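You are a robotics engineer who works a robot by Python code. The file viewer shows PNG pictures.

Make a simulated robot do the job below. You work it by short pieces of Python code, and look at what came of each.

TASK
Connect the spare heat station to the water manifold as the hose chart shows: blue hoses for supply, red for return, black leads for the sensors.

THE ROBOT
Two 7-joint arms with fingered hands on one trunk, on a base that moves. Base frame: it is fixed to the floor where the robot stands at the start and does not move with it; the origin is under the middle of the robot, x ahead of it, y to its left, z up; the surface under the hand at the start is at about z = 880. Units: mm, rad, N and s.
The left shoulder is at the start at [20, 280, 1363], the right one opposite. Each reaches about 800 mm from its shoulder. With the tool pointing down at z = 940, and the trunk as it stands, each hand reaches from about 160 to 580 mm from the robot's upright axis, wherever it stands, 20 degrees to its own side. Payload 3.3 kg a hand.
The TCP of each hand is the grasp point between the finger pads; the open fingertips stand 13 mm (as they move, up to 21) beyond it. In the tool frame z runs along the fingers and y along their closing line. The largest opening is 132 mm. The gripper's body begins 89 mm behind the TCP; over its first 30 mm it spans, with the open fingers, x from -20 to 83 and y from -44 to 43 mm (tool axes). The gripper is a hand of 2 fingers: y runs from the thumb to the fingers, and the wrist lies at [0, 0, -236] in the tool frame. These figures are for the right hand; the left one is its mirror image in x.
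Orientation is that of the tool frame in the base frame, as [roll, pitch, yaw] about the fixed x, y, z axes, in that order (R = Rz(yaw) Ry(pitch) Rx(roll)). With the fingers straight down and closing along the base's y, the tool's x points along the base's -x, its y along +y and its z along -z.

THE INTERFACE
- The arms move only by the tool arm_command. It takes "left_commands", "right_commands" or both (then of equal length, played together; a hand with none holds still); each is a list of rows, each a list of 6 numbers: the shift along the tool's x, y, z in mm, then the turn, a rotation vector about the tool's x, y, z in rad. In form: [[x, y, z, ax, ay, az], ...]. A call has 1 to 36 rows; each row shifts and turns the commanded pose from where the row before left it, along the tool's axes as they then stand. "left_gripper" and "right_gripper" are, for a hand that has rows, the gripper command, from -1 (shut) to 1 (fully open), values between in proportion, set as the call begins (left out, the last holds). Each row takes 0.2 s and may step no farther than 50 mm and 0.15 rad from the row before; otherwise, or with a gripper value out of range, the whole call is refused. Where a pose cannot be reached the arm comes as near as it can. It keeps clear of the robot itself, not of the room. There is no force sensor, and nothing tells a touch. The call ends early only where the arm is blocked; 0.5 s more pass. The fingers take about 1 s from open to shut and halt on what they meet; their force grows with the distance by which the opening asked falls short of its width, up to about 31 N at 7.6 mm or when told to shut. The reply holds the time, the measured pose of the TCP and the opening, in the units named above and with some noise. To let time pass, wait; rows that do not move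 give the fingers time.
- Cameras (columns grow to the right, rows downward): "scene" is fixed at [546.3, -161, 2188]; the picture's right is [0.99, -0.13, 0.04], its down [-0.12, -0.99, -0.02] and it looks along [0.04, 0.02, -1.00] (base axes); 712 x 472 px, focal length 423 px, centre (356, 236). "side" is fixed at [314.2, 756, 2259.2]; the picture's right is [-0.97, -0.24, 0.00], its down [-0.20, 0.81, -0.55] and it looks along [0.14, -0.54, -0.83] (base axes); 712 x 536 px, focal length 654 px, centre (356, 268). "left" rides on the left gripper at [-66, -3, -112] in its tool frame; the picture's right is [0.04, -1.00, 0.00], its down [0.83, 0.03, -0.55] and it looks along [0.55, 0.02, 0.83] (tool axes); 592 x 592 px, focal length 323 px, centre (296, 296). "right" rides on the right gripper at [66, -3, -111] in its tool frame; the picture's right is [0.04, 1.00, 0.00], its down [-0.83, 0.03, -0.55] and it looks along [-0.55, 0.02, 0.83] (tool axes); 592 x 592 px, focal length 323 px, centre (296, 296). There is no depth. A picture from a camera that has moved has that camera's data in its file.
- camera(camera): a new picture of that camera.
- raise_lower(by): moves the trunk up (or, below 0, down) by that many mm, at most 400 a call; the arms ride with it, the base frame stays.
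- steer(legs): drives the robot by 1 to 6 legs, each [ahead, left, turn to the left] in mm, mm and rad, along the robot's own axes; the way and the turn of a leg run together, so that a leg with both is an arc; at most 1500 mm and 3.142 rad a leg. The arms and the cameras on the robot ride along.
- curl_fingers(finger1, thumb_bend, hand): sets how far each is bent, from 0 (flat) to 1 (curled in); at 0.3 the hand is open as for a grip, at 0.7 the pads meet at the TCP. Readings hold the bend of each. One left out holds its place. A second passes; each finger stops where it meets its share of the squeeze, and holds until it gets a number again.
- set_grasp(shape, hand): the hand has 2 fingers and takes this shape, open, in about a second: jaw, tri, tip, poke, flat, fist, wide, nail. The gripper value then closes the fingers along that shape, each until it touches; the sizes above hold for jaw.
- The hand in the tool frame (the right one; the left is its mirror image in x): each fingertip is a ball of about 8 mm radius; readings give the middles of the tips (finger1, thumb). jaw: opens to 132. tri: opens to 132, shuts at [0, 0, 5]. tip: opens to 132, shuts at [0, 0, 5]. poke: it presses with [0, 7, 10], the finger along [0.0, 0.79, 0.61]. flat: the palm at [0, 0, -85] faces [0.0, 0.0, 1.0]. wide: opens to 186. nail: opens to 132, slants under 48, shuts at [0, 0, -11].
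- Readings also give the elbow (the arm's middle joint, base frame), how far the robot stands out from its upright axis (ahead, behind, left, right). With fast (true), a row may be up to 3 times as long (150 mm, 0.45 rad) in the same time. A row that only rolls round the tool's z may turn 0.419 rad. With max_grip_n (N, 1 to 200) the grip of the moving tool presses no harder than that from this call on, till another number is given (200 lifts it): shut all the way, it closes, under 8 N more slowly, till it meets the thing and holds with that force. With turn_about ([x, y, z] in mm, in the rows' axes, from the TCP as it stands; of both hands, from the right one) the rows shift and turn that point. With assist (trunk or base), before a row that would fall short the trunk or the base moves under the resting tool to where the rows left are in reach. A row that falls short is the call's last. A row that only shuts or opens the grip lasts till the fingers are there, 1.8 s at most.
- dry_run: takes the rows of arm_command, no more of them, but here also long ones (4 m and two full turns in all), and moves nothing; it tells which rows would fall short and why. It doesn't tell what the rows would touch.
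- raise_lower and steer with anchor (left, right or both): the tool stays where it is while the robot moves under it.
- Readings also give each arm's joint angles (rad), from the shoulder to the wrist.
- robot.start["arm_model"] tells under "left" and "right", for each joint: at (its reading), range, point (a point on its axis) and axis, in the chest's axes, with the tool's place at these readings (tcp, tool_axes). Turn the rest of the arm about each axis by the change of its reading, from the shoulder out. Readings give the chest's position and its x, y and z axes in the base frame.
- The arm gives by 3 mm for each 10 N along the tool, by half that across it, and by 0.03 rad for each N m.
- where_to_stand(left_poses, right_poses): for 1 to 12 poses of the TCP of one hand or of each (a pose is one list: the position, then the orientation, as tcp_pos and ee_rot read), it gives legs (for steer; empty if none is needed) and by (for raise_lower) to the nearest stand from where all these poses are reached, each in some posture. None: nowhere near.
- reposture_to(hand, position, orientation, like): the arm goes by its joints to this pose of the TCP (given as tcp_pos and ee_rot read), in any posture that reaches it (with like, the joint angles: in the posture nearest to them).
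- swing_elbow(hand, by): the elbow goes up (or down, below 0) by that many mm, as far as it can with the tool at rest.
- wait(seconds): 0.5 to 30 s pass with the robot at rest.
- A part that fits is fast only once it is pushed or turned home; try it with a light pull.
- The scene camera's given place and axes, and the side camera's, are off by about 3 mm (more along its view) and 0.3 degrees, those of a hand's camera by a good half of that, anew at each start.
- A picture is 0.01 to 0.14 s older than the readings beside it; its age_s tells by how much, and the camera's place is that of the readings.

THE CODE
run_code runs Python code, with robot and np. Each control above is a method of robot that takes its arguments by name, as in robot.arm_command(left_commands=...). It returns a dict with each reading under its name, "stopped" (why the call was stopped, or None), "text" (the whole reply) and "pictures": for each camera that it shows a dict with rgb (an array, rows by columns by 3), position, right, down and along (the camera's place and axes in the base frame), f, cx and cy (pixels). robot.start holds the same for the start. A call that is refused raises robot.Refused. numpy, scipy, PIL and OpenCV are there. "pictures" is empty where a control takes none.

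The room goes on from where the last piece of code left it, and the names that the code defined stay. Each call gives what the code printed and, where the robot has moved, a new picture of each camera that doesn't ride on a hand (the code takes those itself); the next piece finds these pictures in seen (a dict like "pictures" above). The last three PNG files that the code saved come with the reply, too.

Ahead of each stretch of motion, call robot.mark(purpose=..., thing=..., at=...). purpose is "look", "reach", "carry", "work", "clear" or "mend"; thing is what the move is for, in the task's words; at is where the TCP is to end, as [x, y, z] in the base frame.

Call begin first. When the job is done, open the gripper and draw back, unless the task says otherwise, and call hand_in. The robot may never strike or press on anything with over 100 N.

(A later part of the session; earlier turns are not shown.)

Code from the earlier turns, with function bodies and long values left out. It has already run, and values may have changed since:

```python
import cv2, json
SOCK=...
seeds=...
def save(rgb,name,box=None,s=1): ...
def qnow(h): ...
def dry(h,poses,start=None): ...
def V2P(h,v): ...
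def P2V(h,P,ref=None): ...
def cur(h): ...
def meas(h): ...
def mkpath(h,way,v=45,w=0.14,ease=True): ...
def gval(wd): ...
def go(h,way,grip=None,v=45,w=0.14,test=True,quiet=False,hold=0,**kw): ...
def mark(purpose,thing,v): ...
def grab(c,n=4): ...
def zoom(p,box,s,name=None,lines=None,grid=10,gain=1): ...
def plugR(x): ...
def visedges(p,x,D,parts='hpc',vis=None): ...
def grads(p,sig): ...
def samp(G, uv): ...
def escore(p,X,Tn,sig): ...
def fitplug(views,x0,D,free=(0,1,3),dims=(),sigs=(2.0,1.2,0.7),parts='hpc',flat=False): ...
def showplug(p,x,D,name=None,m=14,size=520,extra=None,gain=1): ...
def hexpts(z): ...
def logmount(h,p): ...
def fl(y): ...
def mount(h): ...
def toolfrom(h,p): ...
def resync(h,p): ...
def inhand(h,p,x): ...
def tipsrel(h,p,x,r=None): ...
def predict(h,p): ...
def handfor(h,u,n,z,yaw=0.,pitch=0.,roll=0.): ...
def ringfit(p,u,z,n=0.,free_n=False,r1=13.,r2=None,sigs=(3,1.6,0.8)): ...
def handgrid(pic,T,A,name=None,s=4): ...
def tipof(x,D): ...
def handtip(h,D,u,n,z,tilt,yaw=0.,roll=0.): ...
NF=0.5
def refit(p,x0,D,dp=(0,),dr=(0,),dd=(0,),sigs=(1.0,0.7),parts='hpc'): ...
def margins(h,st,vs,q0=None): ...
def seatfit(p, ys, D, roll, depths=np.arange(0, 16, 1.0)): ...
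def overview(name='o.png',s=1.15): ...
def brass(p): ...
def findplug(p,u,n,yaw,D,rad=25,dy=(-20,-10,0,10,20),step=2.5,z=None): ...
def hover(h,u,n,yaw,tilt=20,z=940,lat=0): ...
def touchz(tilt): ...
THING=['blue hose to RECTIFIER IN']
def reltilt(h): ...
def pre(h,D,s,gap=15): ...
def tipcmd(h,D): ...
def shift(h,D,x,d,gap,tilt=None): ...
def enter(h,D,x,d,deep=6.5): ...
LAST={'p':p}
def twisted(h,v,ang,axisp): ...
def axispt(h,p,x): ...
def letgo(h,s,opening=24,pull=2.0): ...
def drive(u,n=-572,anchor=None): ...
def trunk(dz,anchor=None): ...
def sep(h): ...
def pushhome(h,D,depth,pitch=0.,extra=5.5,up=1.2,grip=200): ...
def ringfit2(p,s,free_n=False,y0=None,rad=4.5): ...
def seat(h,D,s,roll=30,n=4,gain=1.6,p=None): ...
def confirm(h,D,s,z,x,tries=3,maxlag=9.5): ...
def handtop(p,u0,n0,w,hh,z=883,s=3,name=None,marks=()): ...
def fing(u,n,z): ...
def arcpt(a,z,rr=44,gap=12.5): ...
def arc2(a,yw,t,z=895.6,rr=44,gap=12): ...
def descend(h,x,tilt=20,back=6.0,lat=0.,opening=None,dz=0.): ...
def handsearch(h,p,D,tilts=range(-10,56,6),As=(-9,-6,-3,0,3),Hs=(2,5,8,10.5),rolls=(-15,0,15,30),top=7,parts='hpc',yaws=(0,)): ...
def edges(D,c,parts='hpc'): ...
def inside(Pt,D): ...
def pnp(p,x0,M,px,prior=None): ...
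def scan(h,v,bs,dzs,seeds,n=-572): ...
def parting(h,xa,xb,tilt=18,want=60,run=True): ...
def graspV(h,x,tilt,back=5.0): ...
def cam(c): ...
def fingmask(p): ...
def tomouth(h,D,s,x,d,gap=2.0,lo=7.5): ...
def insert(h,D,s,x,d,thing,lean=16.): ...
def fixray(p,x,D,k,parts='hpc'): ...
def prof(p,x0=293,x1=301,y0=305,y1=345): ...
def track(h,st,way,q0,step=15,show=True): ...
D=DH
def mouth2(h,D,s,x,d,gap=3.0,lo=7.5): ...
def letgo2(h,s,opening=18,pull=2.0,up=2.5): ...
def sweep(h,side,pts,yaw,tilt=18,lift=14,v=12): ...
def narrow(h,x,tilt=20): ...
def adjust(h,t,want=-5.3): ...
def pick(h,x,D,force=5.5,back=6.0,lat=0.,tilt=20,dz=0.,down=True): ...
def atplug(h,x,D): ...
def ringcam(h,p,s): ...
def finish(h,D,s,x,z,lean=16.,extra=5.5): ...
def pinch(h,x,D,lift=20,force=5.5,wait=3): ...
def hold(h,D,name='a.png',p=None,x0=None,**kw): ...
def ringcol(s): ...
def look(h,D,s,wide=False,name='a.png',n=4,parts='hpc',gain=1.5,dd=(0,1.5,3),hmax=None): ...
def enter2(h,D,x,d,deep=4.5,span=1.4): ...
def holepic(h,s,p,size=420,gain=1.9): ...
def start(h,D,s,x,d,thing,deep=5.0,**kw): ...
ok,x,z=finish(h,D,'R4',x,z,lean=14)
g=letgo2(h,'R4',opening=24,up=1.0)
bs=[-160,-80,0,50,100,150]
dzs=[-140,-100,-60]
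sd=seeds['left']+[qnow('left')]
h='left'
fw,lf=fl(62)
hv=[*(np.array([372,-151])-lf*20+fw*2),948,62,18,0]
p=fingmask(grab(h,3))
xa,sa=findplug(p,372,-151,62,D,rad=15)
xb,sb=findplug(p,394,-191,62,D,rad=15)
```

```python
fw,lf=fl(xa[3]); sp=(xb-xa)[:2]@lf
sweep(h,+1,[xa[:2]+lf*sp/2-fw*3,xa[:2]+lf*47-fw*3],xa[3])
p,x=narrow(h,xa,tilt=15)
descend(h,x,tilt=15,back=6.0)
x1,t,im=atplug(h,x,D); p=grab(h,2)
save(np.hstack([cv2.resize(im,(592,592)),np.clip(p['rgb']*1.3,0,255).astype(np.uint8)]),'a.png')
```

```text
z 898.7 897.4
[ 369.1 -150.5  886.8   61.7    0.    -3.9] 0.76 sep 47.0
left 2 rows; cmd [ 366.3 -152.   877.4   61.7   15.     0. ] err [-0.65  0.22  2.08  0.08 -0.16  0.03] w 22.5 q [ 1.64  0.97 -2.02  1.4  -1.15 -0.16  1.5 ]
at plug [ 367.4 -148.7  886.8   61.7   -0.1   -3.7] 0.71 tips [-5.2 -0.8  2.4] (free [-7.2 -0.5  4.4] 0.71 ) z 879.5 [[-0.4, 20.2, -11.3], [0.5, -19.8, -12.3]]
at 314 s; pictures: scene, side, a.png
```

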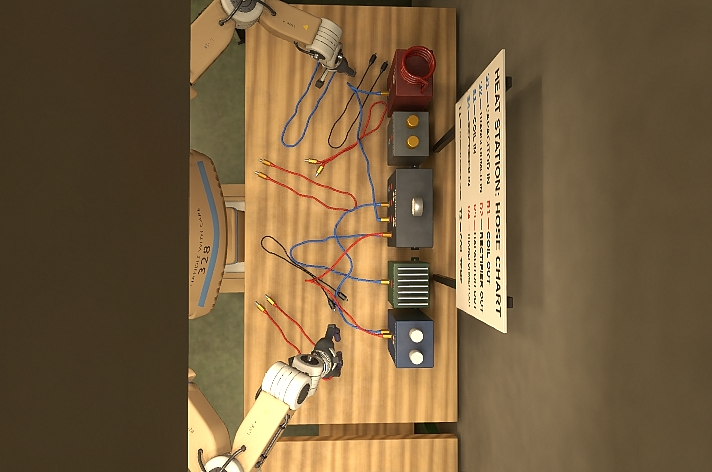

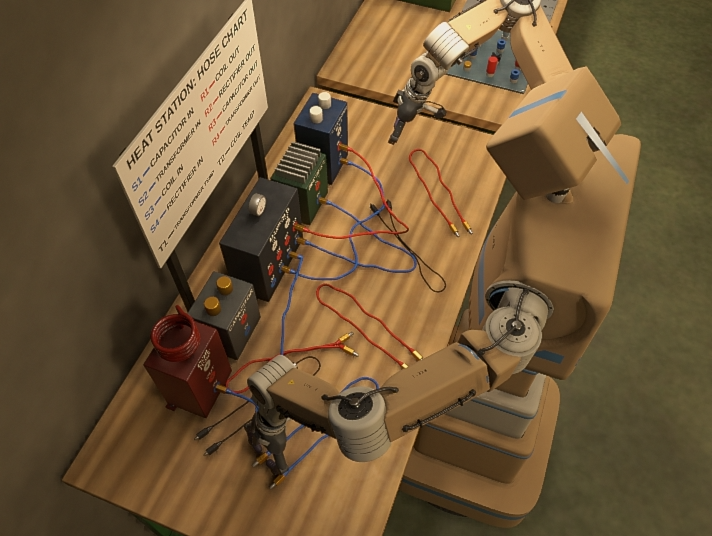

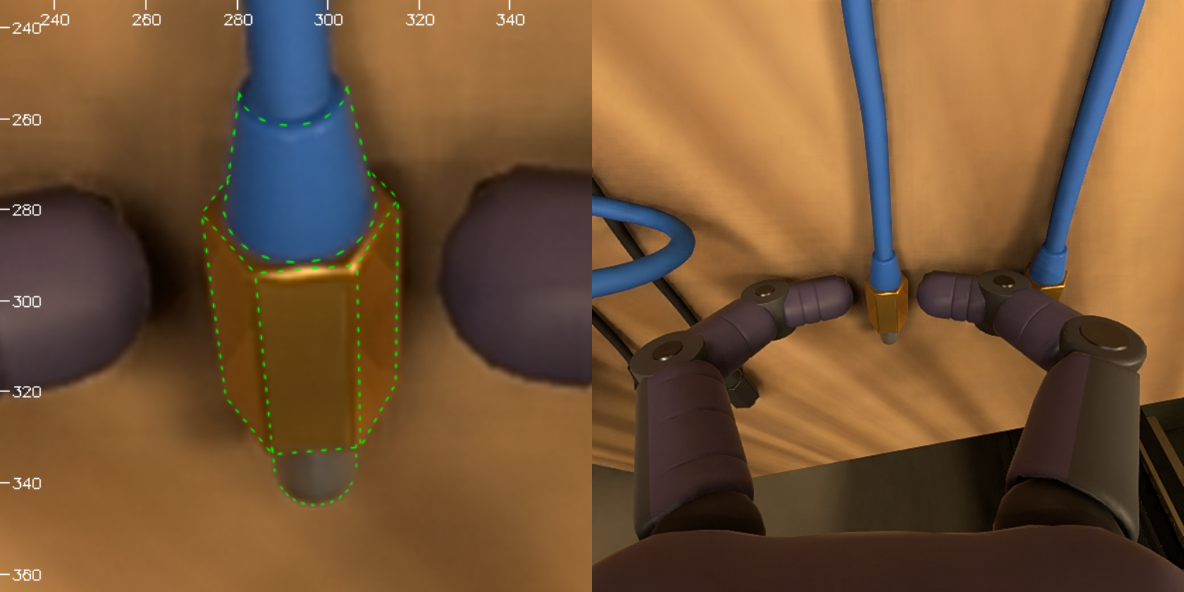

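```python
p,x,im=pinch(h,x1,D)
```

```text
sep [29.4, 27.9] 24.9
held: plug [ 371.1 -148.6  902.5   61.7   12.1   -3.3] score [0.85, 0.85, 0.85] rel tilt [2.6, 2.6, 2.6] rel yaw -0.0 tips [-6.6  1.   8.8]
at 317 s; pictures: scene, side, a.png
```

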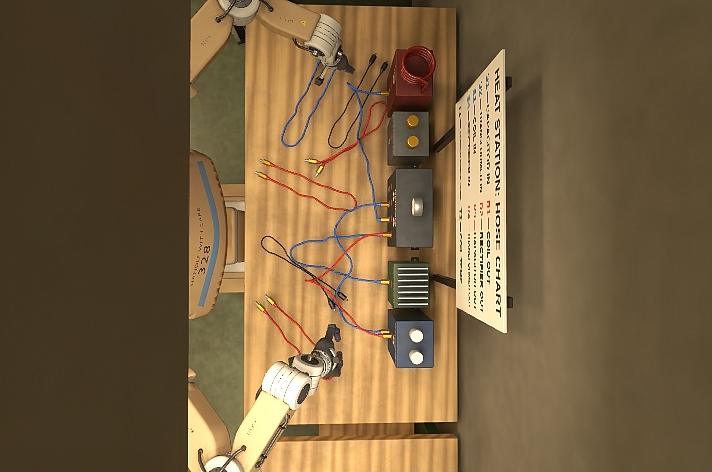

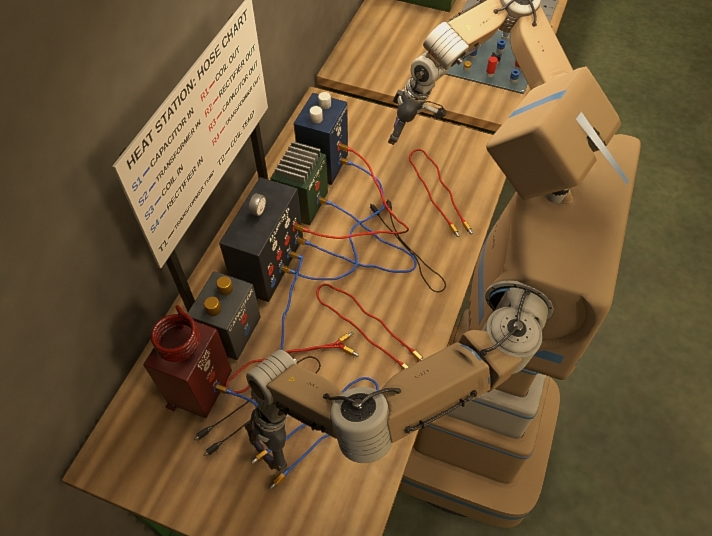

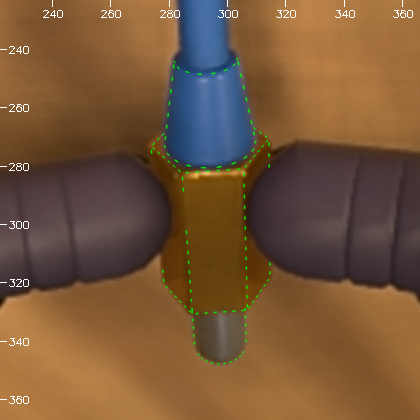

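```python
g=handtip(h,D,SOCK['S1'][0],NF-12,SOCK['S1'][1]+24,13); mark('carry',THING[0],g-[0,0,24,0,0,0]); print(g.round(1))
go(h,[[355,-155,950,58,15,0],[270,-135,1020,40,15,0],[110,-100,1030,12,15,0],[0,-65,975,0,13,0],g],v=35,w=0.12,grip=-1,max_grip_n=14)
p,x,d,im=look(h,D,'S1',wide=True,name=None)
save(np.hstack([cv2.resize(im,(592,592)),np.clip(p['rgb']*1.4,0,255).astype(np.uint8)]),'a.png'); overview()
```

```text
[-19.8 -42.9 937.1   0.1  13.    0. ]
left 17 rows; cmd [-19.8 -42.9 937.1   0.1  13.    0. ] err [-2.05  1.87  1.16 -0.17  0.01  0.14] w 7.1 q [ 1.78  0.03 -2.12  1.11 -1.05  0.21  1.13]
score 0.89 tip-hole [ -0.6 -12.4  27.5] off ray [-0.8 17.1] yaw -0.2 pitch 12.2 roll -1 rel 0.8 tips [-3.2  0.5  4.8] raw h 7.1 ring [-21.3 922.9] 0.0 0.33 hand [-22.1 -39.5 938.2   0.   13.   -0. ]
at 322 s; pictures: scene, side, a.png, o.png
```

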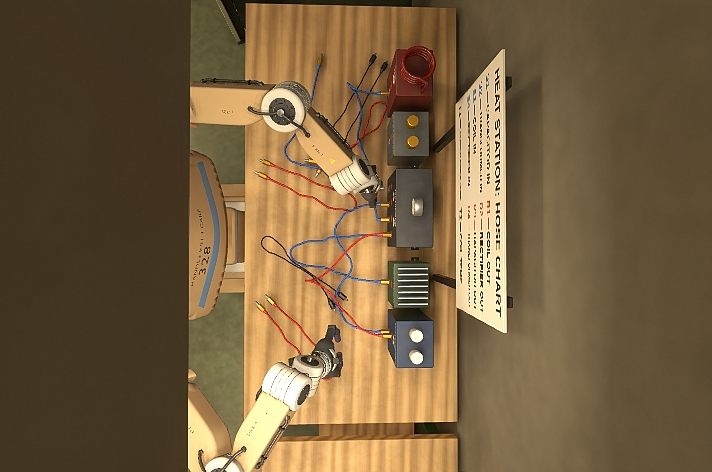

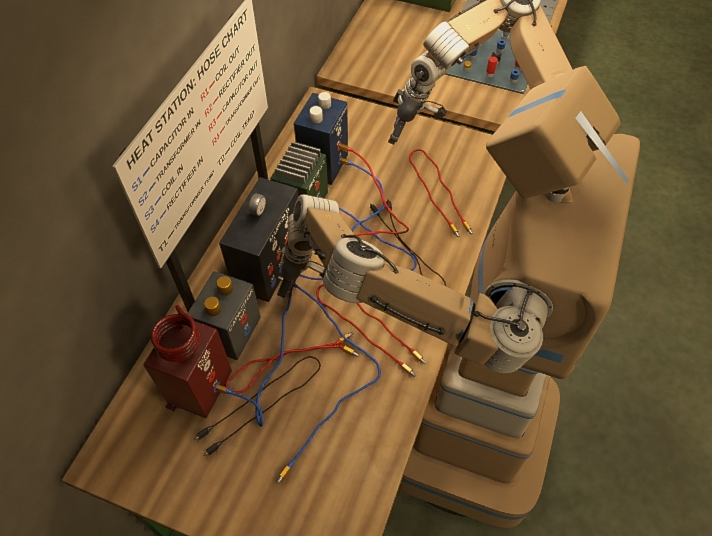

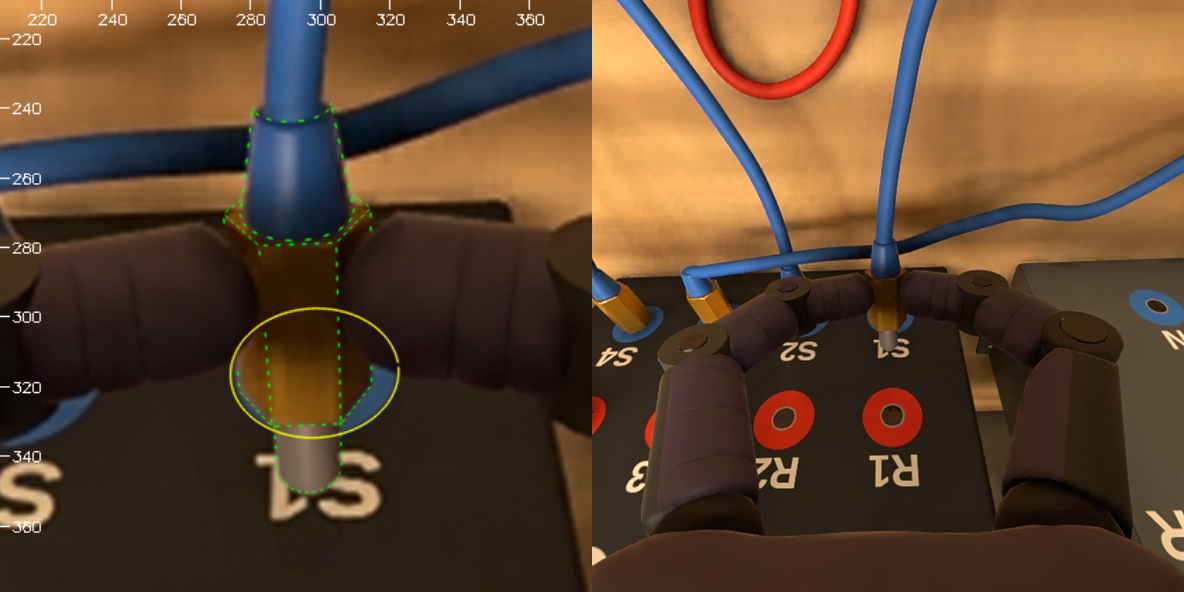

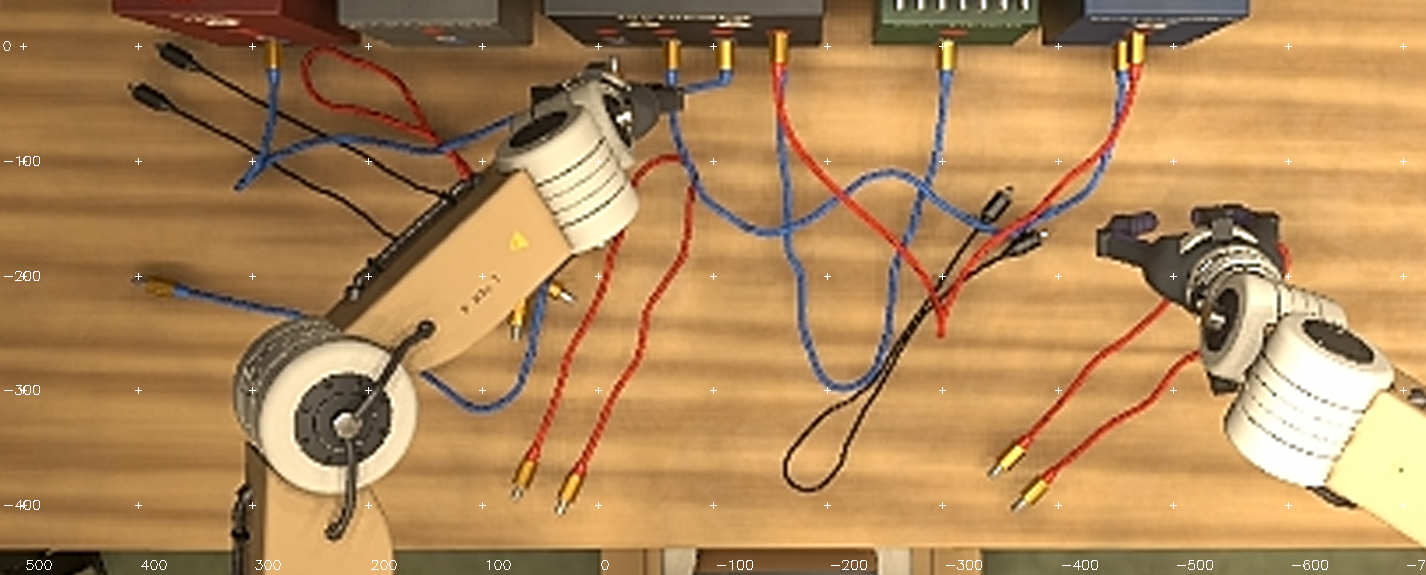

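```python
def mouth2(h,D,s,x,d,gap=3.0,lo=7.5,via=(0,-5,1)):
    rel=cur(h)[4]-x[4]; tilt=float(np.clip(rel+2.5,lo,43)) if rel<15 else min(rel,43)
    tilt=max(tilt,min(rel+5,13)) if rel<10 else tilt
    g=shift(h,D,x,d,gap,tilt=tilt)+[0,0,1.3,0,0,0]; mark('work',THING[0],g+[0,gap+D['pl'],0,0,0,0])
    go(h,[g+[*via,0,0,0],g],v=6,w=0.07,hold=1,grip=-1,max_grip_n=12,quiet=True)
    return look(h,D,s,name=None)
d[0]=-1.2; d[2]=27.5
p,x,d,im=mouth2(h,D,'S1',x,d,gap=3.5,lo=7.5,via=(0,-0.5,15))
save(np.hstack([cv2.resize(im,(592,592)),np.clip(p['rgb']*1.4,0,255).astype(np.uint8)]),'a.png')
```

```text
score 0.82 tip-hole [ 0.6 -6.1  2.3] off ray [ 0.4 -2.8] yaw -0.5 pitch 6.4 roll 1 rel 0.9 tips [-3.2  0.5  4.7] raw h 6.1 ring [-20.7 922.4] 1.5 0.55 hand [-20.3 -33.5 914.4   0.2   7.4   0.1]
at 324 s; pictures: scene, side, a.png
```

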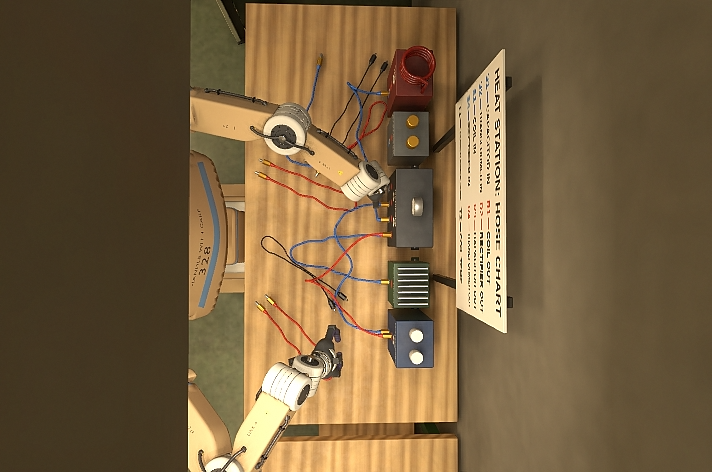

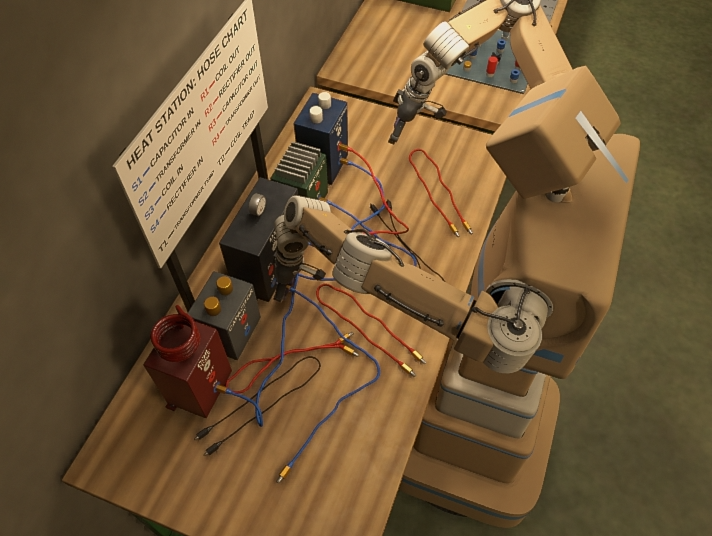

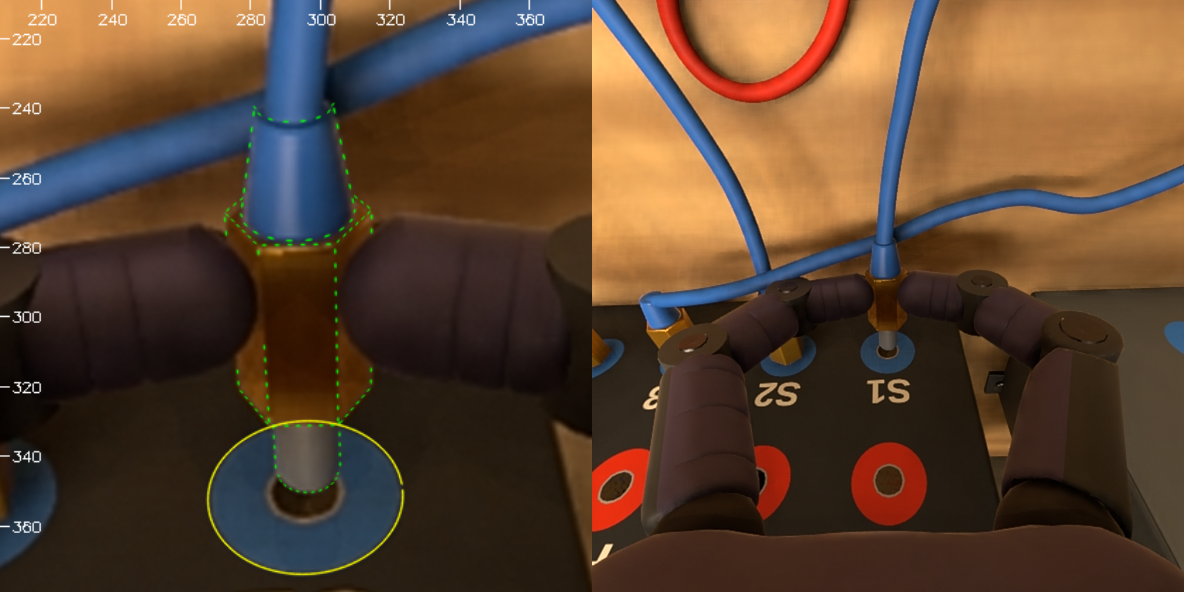

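```python
enter2(h,D,x,d,deep=5.0)
p,x,z,im=seat(h,D,'S1',roll=x[5]); LAST['p']=p; save(np.hstack([im,holepic(h,'S1',p)]),'a.png')
```

```text
left 8 rows; cmd [-19.3 -24.  911.8   0.3   7.5   0. ] err [-0.51 -1.57  0.31 -0.21  0.01  0.2 ] w 7.0 q [ 1.66 -0.18 -2.33  0.61 -1.03  0.55  0.96]
depth 2.2 yaw -0.5 pitch 2.1 roll -0 score 0.84 tips [-2.6  0.4  3.2] ring [-19.9 921.6] 0.56 hand [-20.2 -24.6 912.4   0.3   7.4   0.1]
at 326 s; pictures: scene, side, a.png
```

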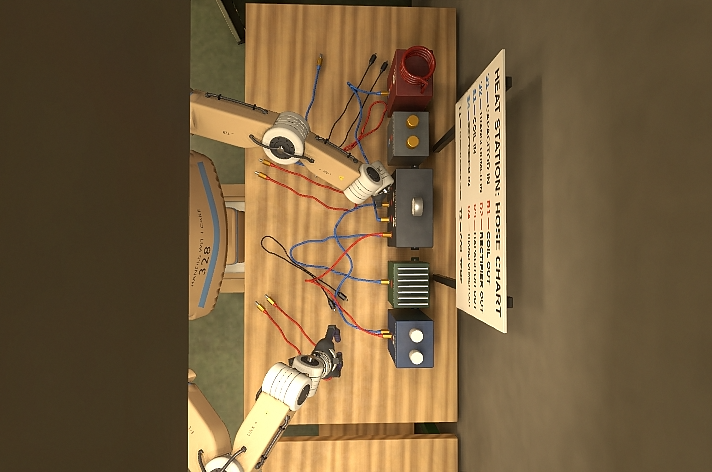

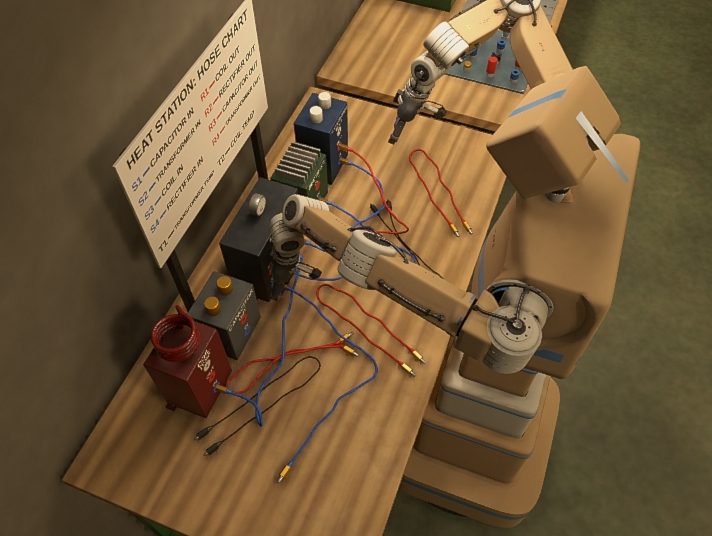

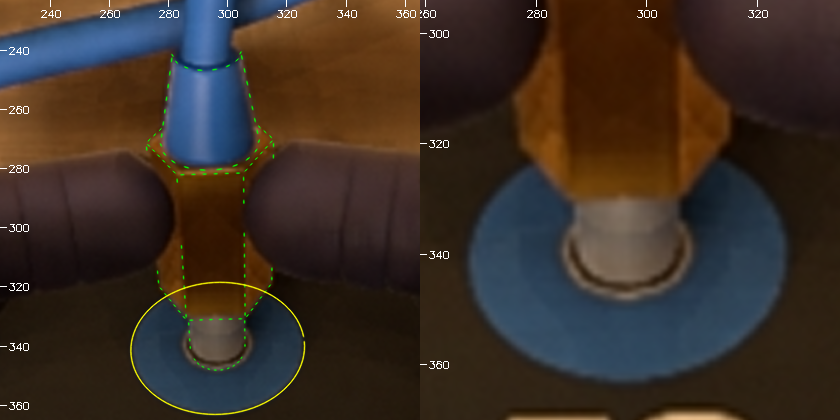

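```python
ok,x,z=finish(h,D,'S1',x,z,lean=16)
```

```text
depth 4.0 yaw -1.6 pitch 3.2 roll -0 score 0.73 tips [-2.4  0.2  2.6] ring [-21.8 922. ] 0.56 hand [-21.6 -21.  912.8   0.4  15.8  -0.1]
left 8 rows; cmd [-19.6  -5.5 916.5   0.3  16.    0. ] err [-1.45 -6.03 -2.99 -0.19 -0.59 -0.03] w 5.1 q [ 1.68 -0.04 -2.15  0.87 -1.    0.22  1.02]
depth 14.4 yaw -0.4 pitch -1.6 roll -1 score 0.82 tips [-2.   0.2  2.1] ring [-20.7 923.3] 0.56 hand [-21.1 -10.1 915.4   0.1  15.4  -0. ]
left 2 rows; cmd [-19.7  -3.3 915.9   0.3  16.    0. ] err [-1.31 -8.23 -2.47 -0.19 -0.59 -0.03] w 5.2 q [ 1.68 -0.05 -2.16  0.85 -1.    0.23  1.01]
depth 14.4 yaw -0.3 pitch -1.5 roll -0 score 0.81 tips [-1.9  0.2  2. ] ring [-20.7 923.4] 0.56 hand [-21.2 -10.  915.3   0.1  15.3  -0.1]
HOME
at 330 s; pictures: scene, side, a.png
```

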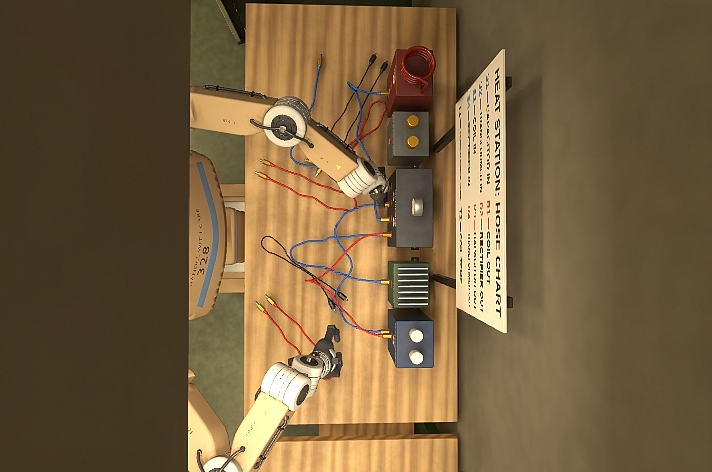

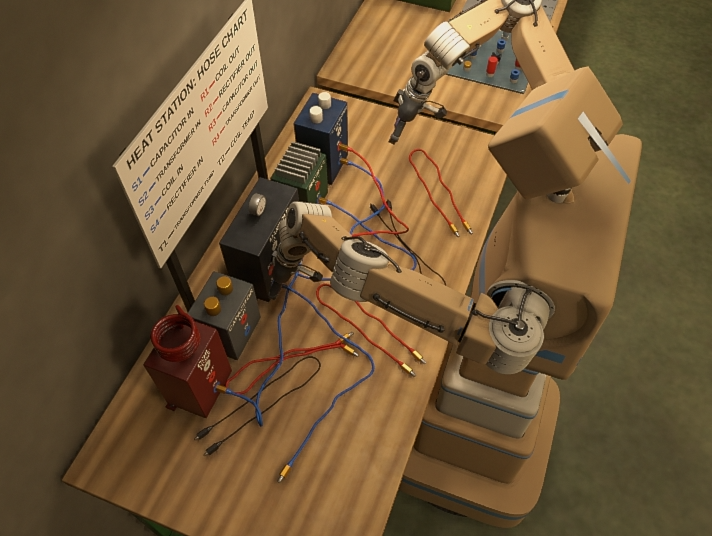

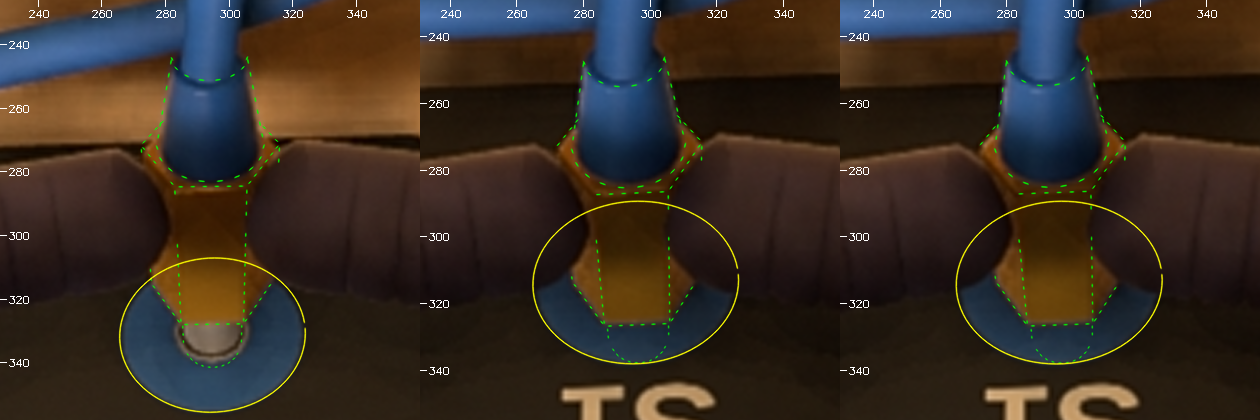

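```python
g=letgo2(h,'S1',opening=18,up=2.0)
p,x,z,im0=seat(h,D,'S1',roll=0,n=6)
go(h,[g+[0,-3,14,0,0,0],g+[6,-25,50,0,0,0]],v=16,quiet=True)
THING[0]='blue hose plug for CAPACITOR IN'; hv=hover(h,381,-208,80,15,945); mark('reach',THING[0],hv)
go(h,[[100,-110,1010,15,16,0],[300,-185,990,60,16,0],hv],v=45,grip=gval(25))
p=fingmask(grab(h,3)); x,s=findplug(p,381,-208,80,D,rad=18); print(x.round(1),s)
save(np.hstack([cv2.resize(im0,(592,592)),showplug(p,x,D,size=592,m=60,gain=1.3)]),'a.png'); overview()
```

```text
pull: hand moved [-0.2 -0.1  0.1] lag 2.4
sep 35.2 err [-2.1  0.1  1.2]
depth 14.2 yaw 0.3 pitch -2.1 roll -0 score 0.96 tips [-1.8 -3.4  4.5] ring [-19.9 924. ] 0.53 hand [-22.2  -9.8 918.6   0.3  16.1  -0.1]
left 14 rows; cmd [ 383.  -207.7  945.    80.    15.     0. ] err [-2.36 -0.76  0.    0.01 -0.05  0.14] w 22.9 q [ 2.01  1.08 -2.26  1.66 -1.33 -0.08  1.92]
[ 375.2 -206.8  886.8   80.4    0.    -4.7] 0.7795932346686072
at 339 s; pictures: scene, side, a.png, o.png
```

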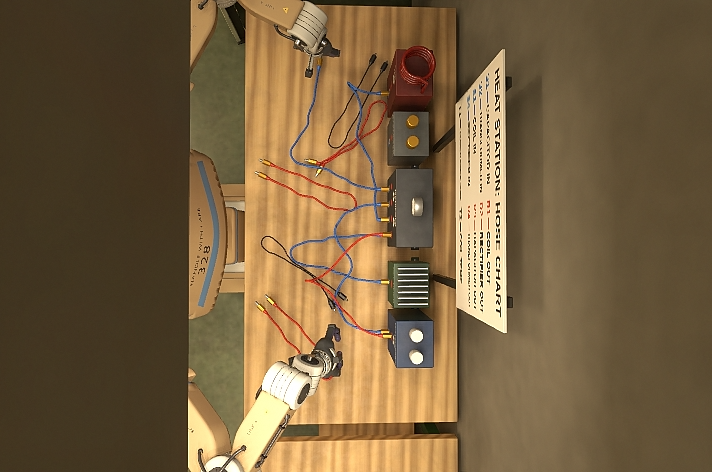

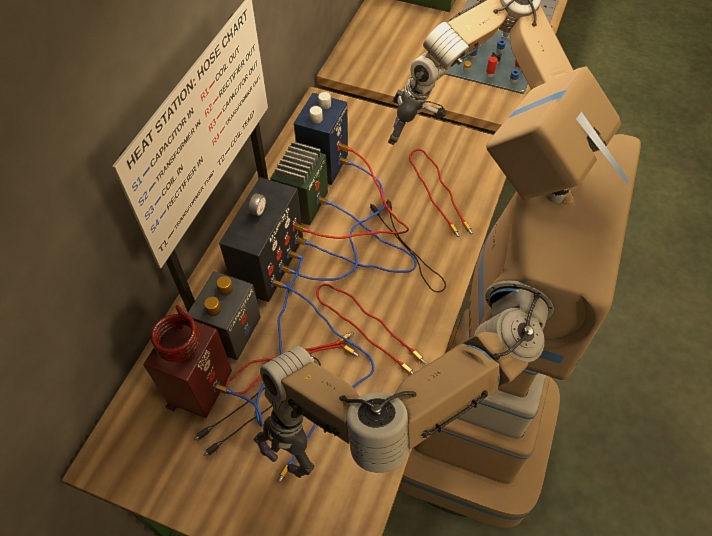

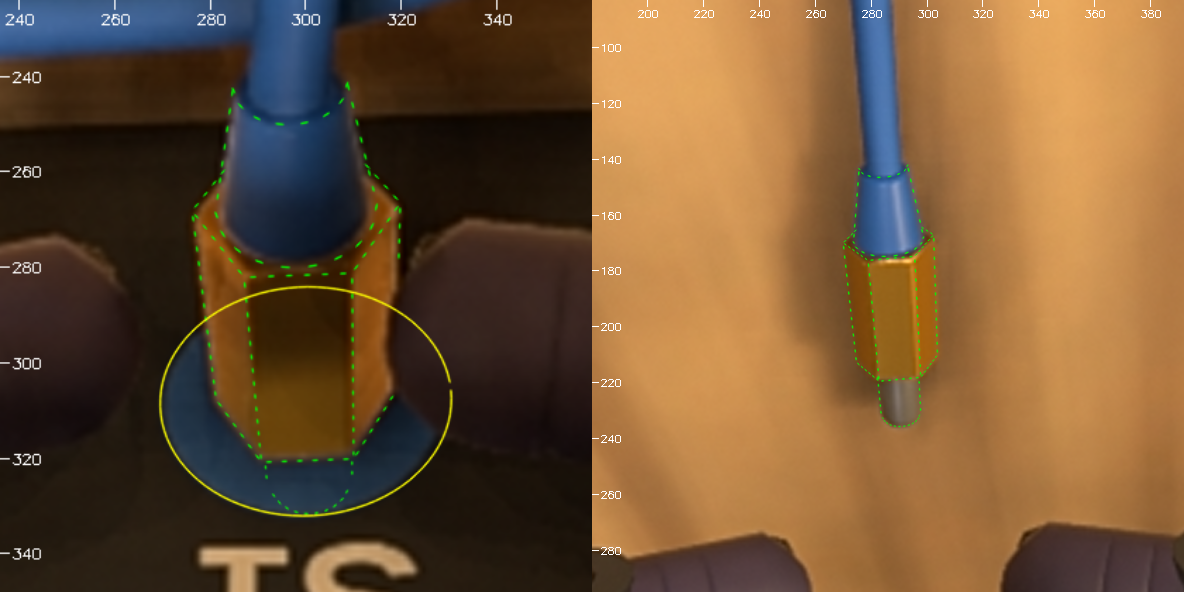

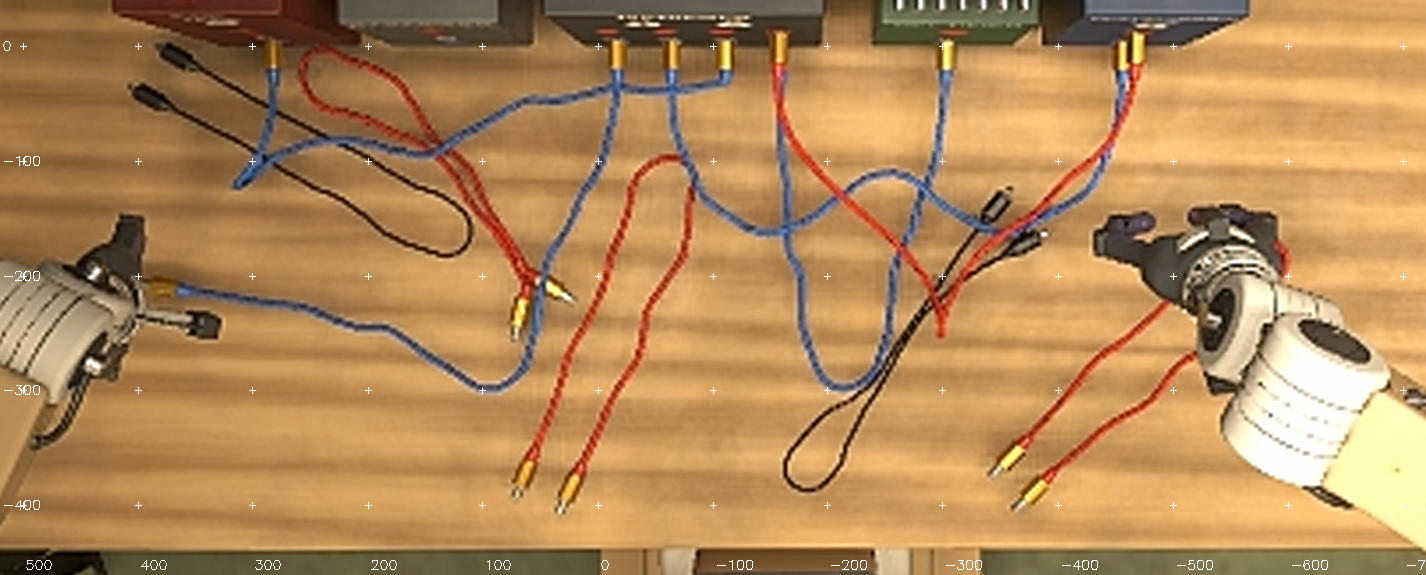

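```python
p,x=pick(h,x,D,tilt=15,back=6.0)
```

```text
left 5 rows; cmd [ 372.1 -207.3  877.4   80.4   15.     0. ] err [-1.83  1.    1.18  0.13  0.01 -0.25] w 23.0 q [ 1.82  1.04 -2.25  1.62 -1.18 -0.15  1.96]
at plug [ 376.4 -205.9  886.8   80.3    0.1   -1.7] 0.72 tips [-7.  -1.2  2.3] (free [-8.  -1.2  3.2] 0.72 ) z 878.6 [[-0.2, 19.6, -11.1], [-0.2, -20.7, -10.9]]
sep [27.0, 27.3] 25.8
held: plug [ 376.6 -205.2  901.8   80.9   10.8   -2.5] score [0.82, 0.82, 0.82] rel tilt [4.1, 4.1, 4.1] rel yaw 0.5 tips [-5.8  0.5  7.4]
at 344 s; pictures: scene, side, a.png
```

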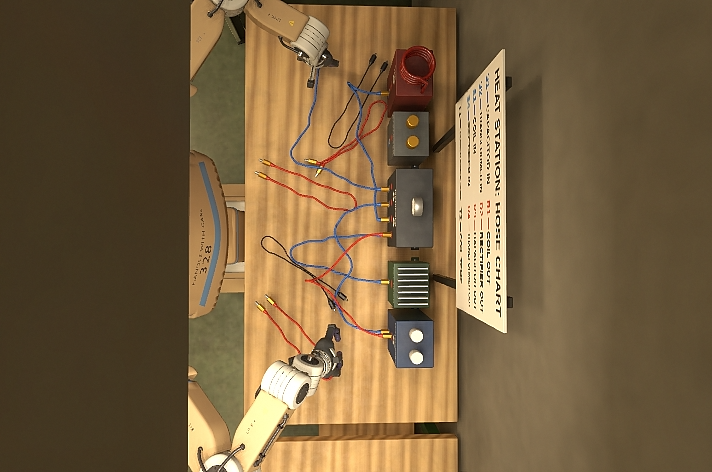

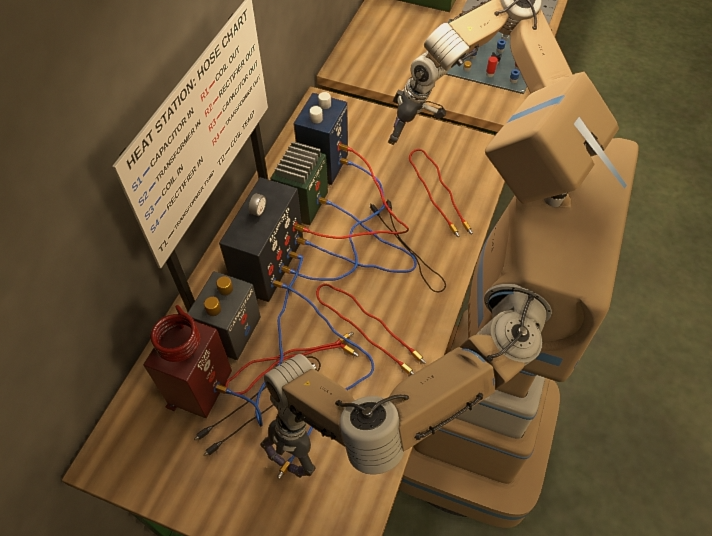

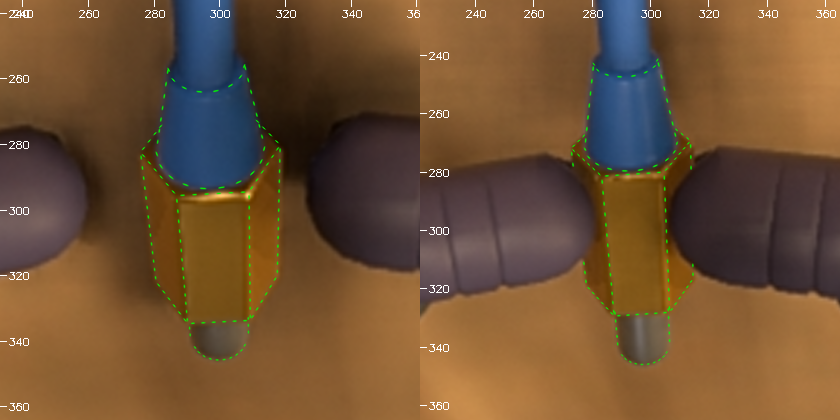

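```python
g=handtip(h,D,SOCK['capI'][0],NF-18,SOCK['capI'][1]+4,13); mark('carry',THING[0],g)
for top in ([410,-140,1130,55,28,0],[400,-140,1100,55,30,0],[380,-140,1080,50,30,0]):
    way=[[395,-195,960,75,18,0],top,[300,-110,1110,25,24,0],[190,-85,1020,5,16,0],g+[6,-8,16,0,0,0],g]
    Vs=mkpath(h,way,38,0.12); t=dry(h,[V2P(h,v) for v in Vs[:36]]); print(len(Vs),t[:200])
    if t.startswith('every'): break
if t.startswith('every'):
    go(h,way,v=38,w=0.12,grip=-1,max_grip_n=14)
    p,x,d,im=look(h,D,'capI',wide=True,name=None)
    save(np.hstack([cv2.resize(im,(592,592)),np.clip(p['rgb']*1.4,0,255).astype(np.uint8)]),'a.png'); overview()
```

```text
21 every row is in reach
left 21 rows; cmd [120.6 -47.6 917.3  -0.5  13.    0. ] err [-3.61 -0.64  2.92  0.01 -0.11  0.09] w 7.3 q [ 1.81  0.41 -2.21  1.33 -0.94  0.14  0.96]
score 0.87 tip-hole [ -2.1 -19.6   8.6] off ray [-2.4 -4.3] yaw -0.1 pitch 11.5 roll -0 rel 1.3 tips [-3.5  0.2  4.6] raw h 6.3 ring [120.1 923.5] 2.1 0.43 hand [117.6 -46.6 920.   -0.3  12.8  -0. ]
at 349 s; pictures: scene, side, a.png, o.png
```

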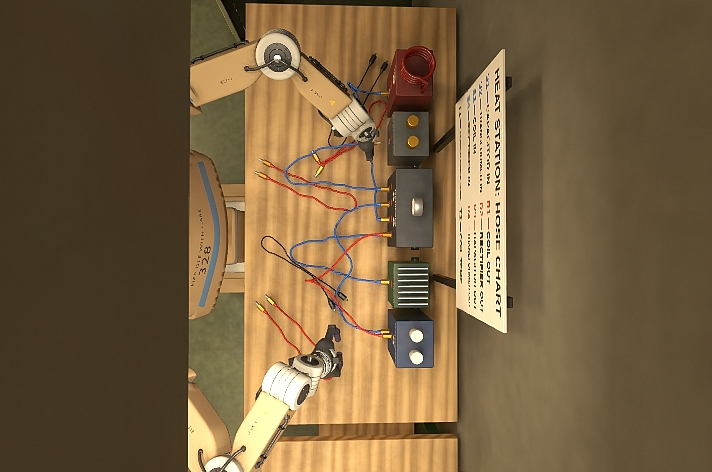

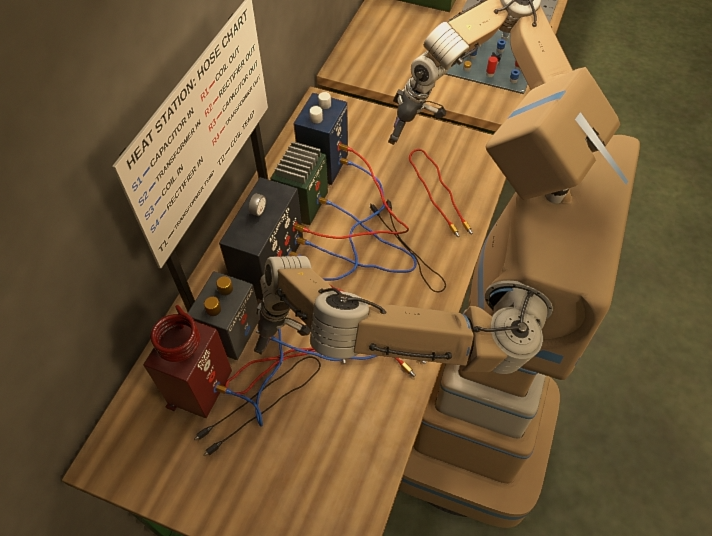

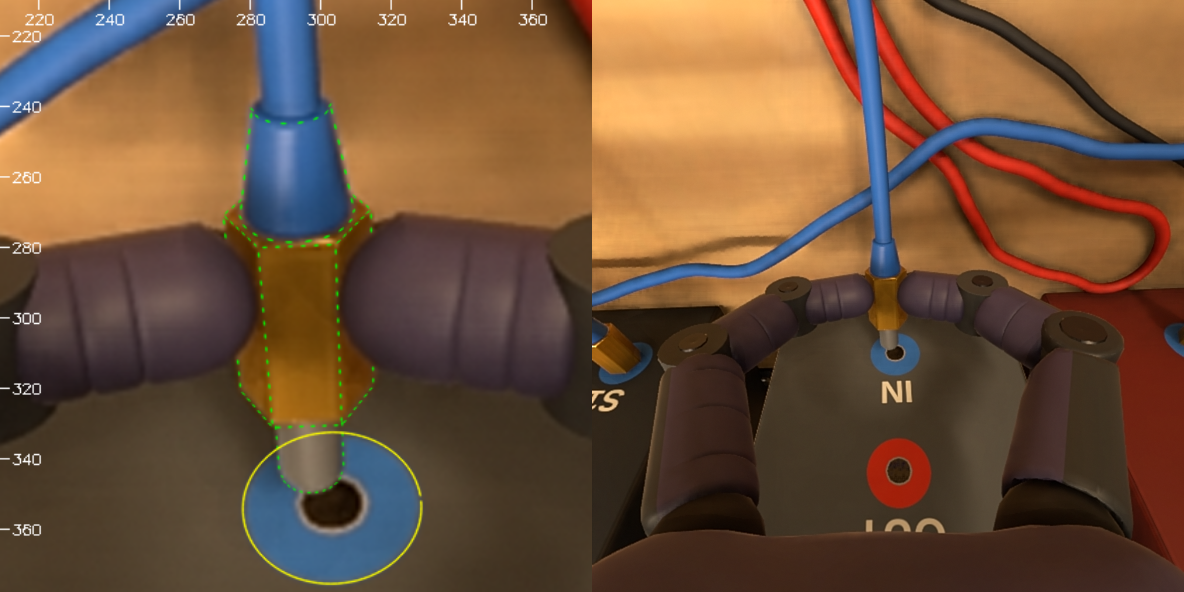

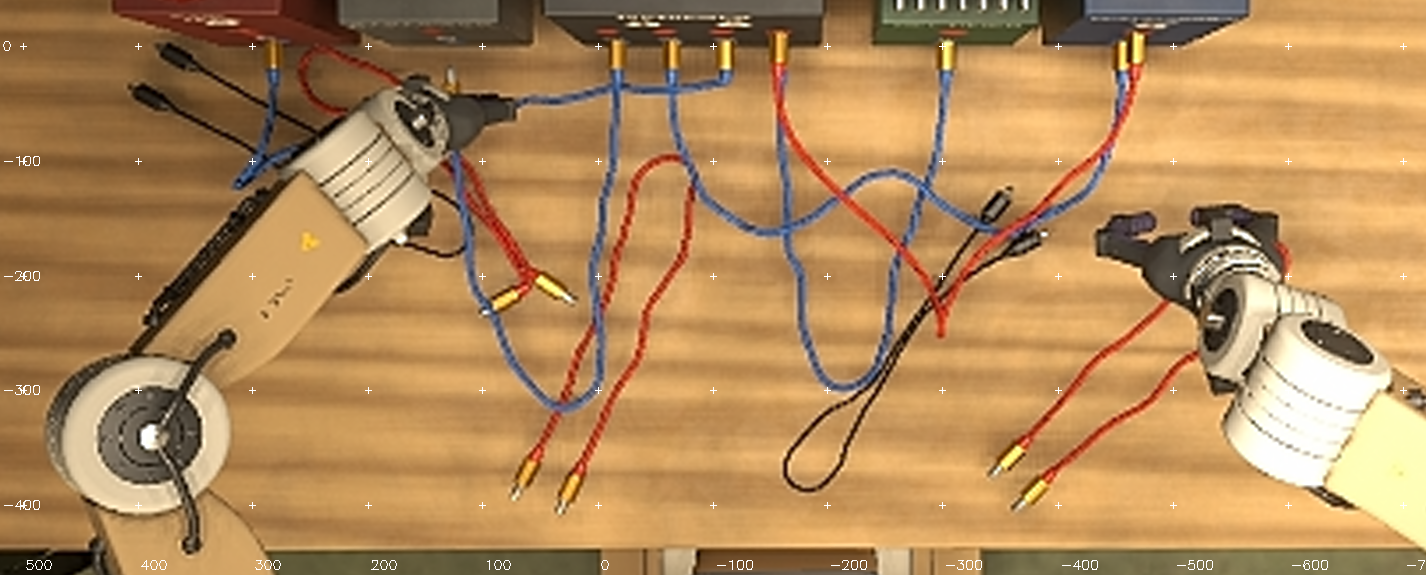

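```python
p,x,z=start(h,D,'capI',x,d,THING[0],lo=6)
```

```text
score 0.83 tip-hole [ 0.9 -3.1  0.6] off ray [ 0.8 -2. ] yaw -0.4 pitch 5.1 roll 1 rel 1.5 tips [-3.4  0.2  4.5] raw h 5.8 ring [119.1 922.3] 1.5 0.45 hand [119.8 -31.3 914.1  -0.5   6.6   0. ]
left 7 rows; cmd [121.8 -24.1 912.8  -0.3   6.5   0. ] err [-1.57 -1.09  0.46 -0.2   0.14  0.09] w 7.7 q [ 1.68  0.22 -2.19  0.83 -1.07  0.39  0.69]
depth 1.9 yaw -0.6 pitch -0.1 roll 0 score 0.76 tips [-0.8 -0.1  0.9] ring [120.7 923.8] 0.43 hand [120.3 -23.4 914.3  -0.5   6.5   0. ]
at 353 s; pictures: scene, side, a.png
```

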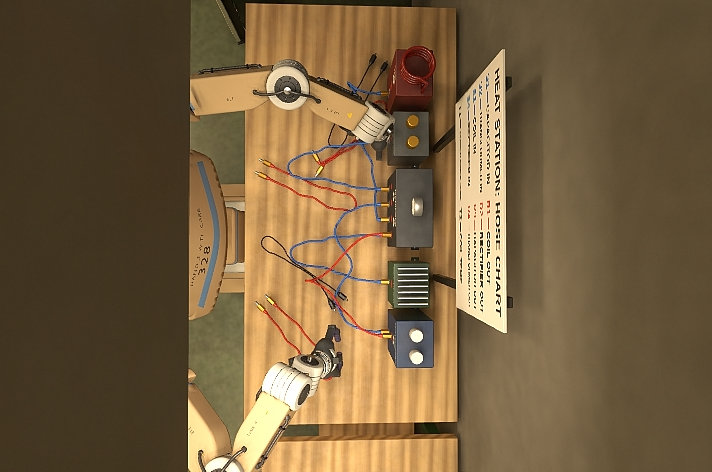

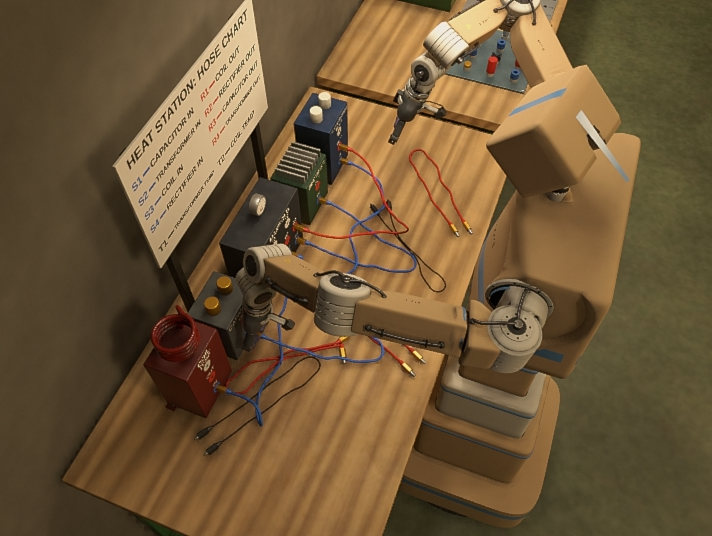

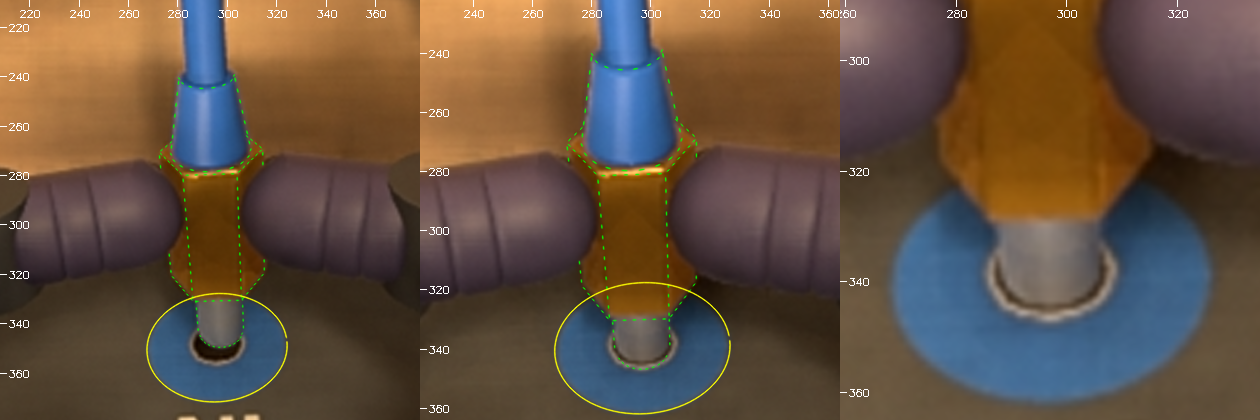

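```python
z[2]=2.5
ok,x,z=finish(h,D,'capI',x,z,lean=14)
```

```text
depth 3.9 yaw -1.3 pitch -0.9 roll 1 score 0.79 tips [-2.1  0.4  2.3] ring [119.9 922.4] 0.45 hand [120.4 -21.3 914.9  -0.5  13.8  -0. ]
left 7 rows; cmd [121.5  -5.8 916.1  -0.3  14.    0. ] err [-0.9  -6.6  -1.98 -0.2  -0.59  0.03] w 4.9 q [ 1.69  0.32 -2.11  1.   -1.    0.19  0.75]
depth 13.6 yaw -0.7 pitch -0.6 roll 1 score 0.83 tips [-1.2  0.2  1.9] ring [119.5 922.1] 0.45 hand [119.4 -10.9 914.   -0.6  13.3  -0.2]
left 2 rows; cmd [121.2  -3.6 915.8  -0.3  14.    0. ] err [-0.72 -8.59 -1.75 -0.2  -0.65  0.03] w 4.9 q [ 1.68  0.31 -2.11  0.98 -1.    0.2   0.74]
depth 13.7 yaw -0.5 pitch -0.7 roll 0 score 0.83 tips [-1.2  0.2  1.9] ring [119.5 922.1] 0.46 hand [119.3 -10.8 914.   -0.6  13.2  -0.2]
HOME
at 357 s; pictures: scene, side, a.png
```

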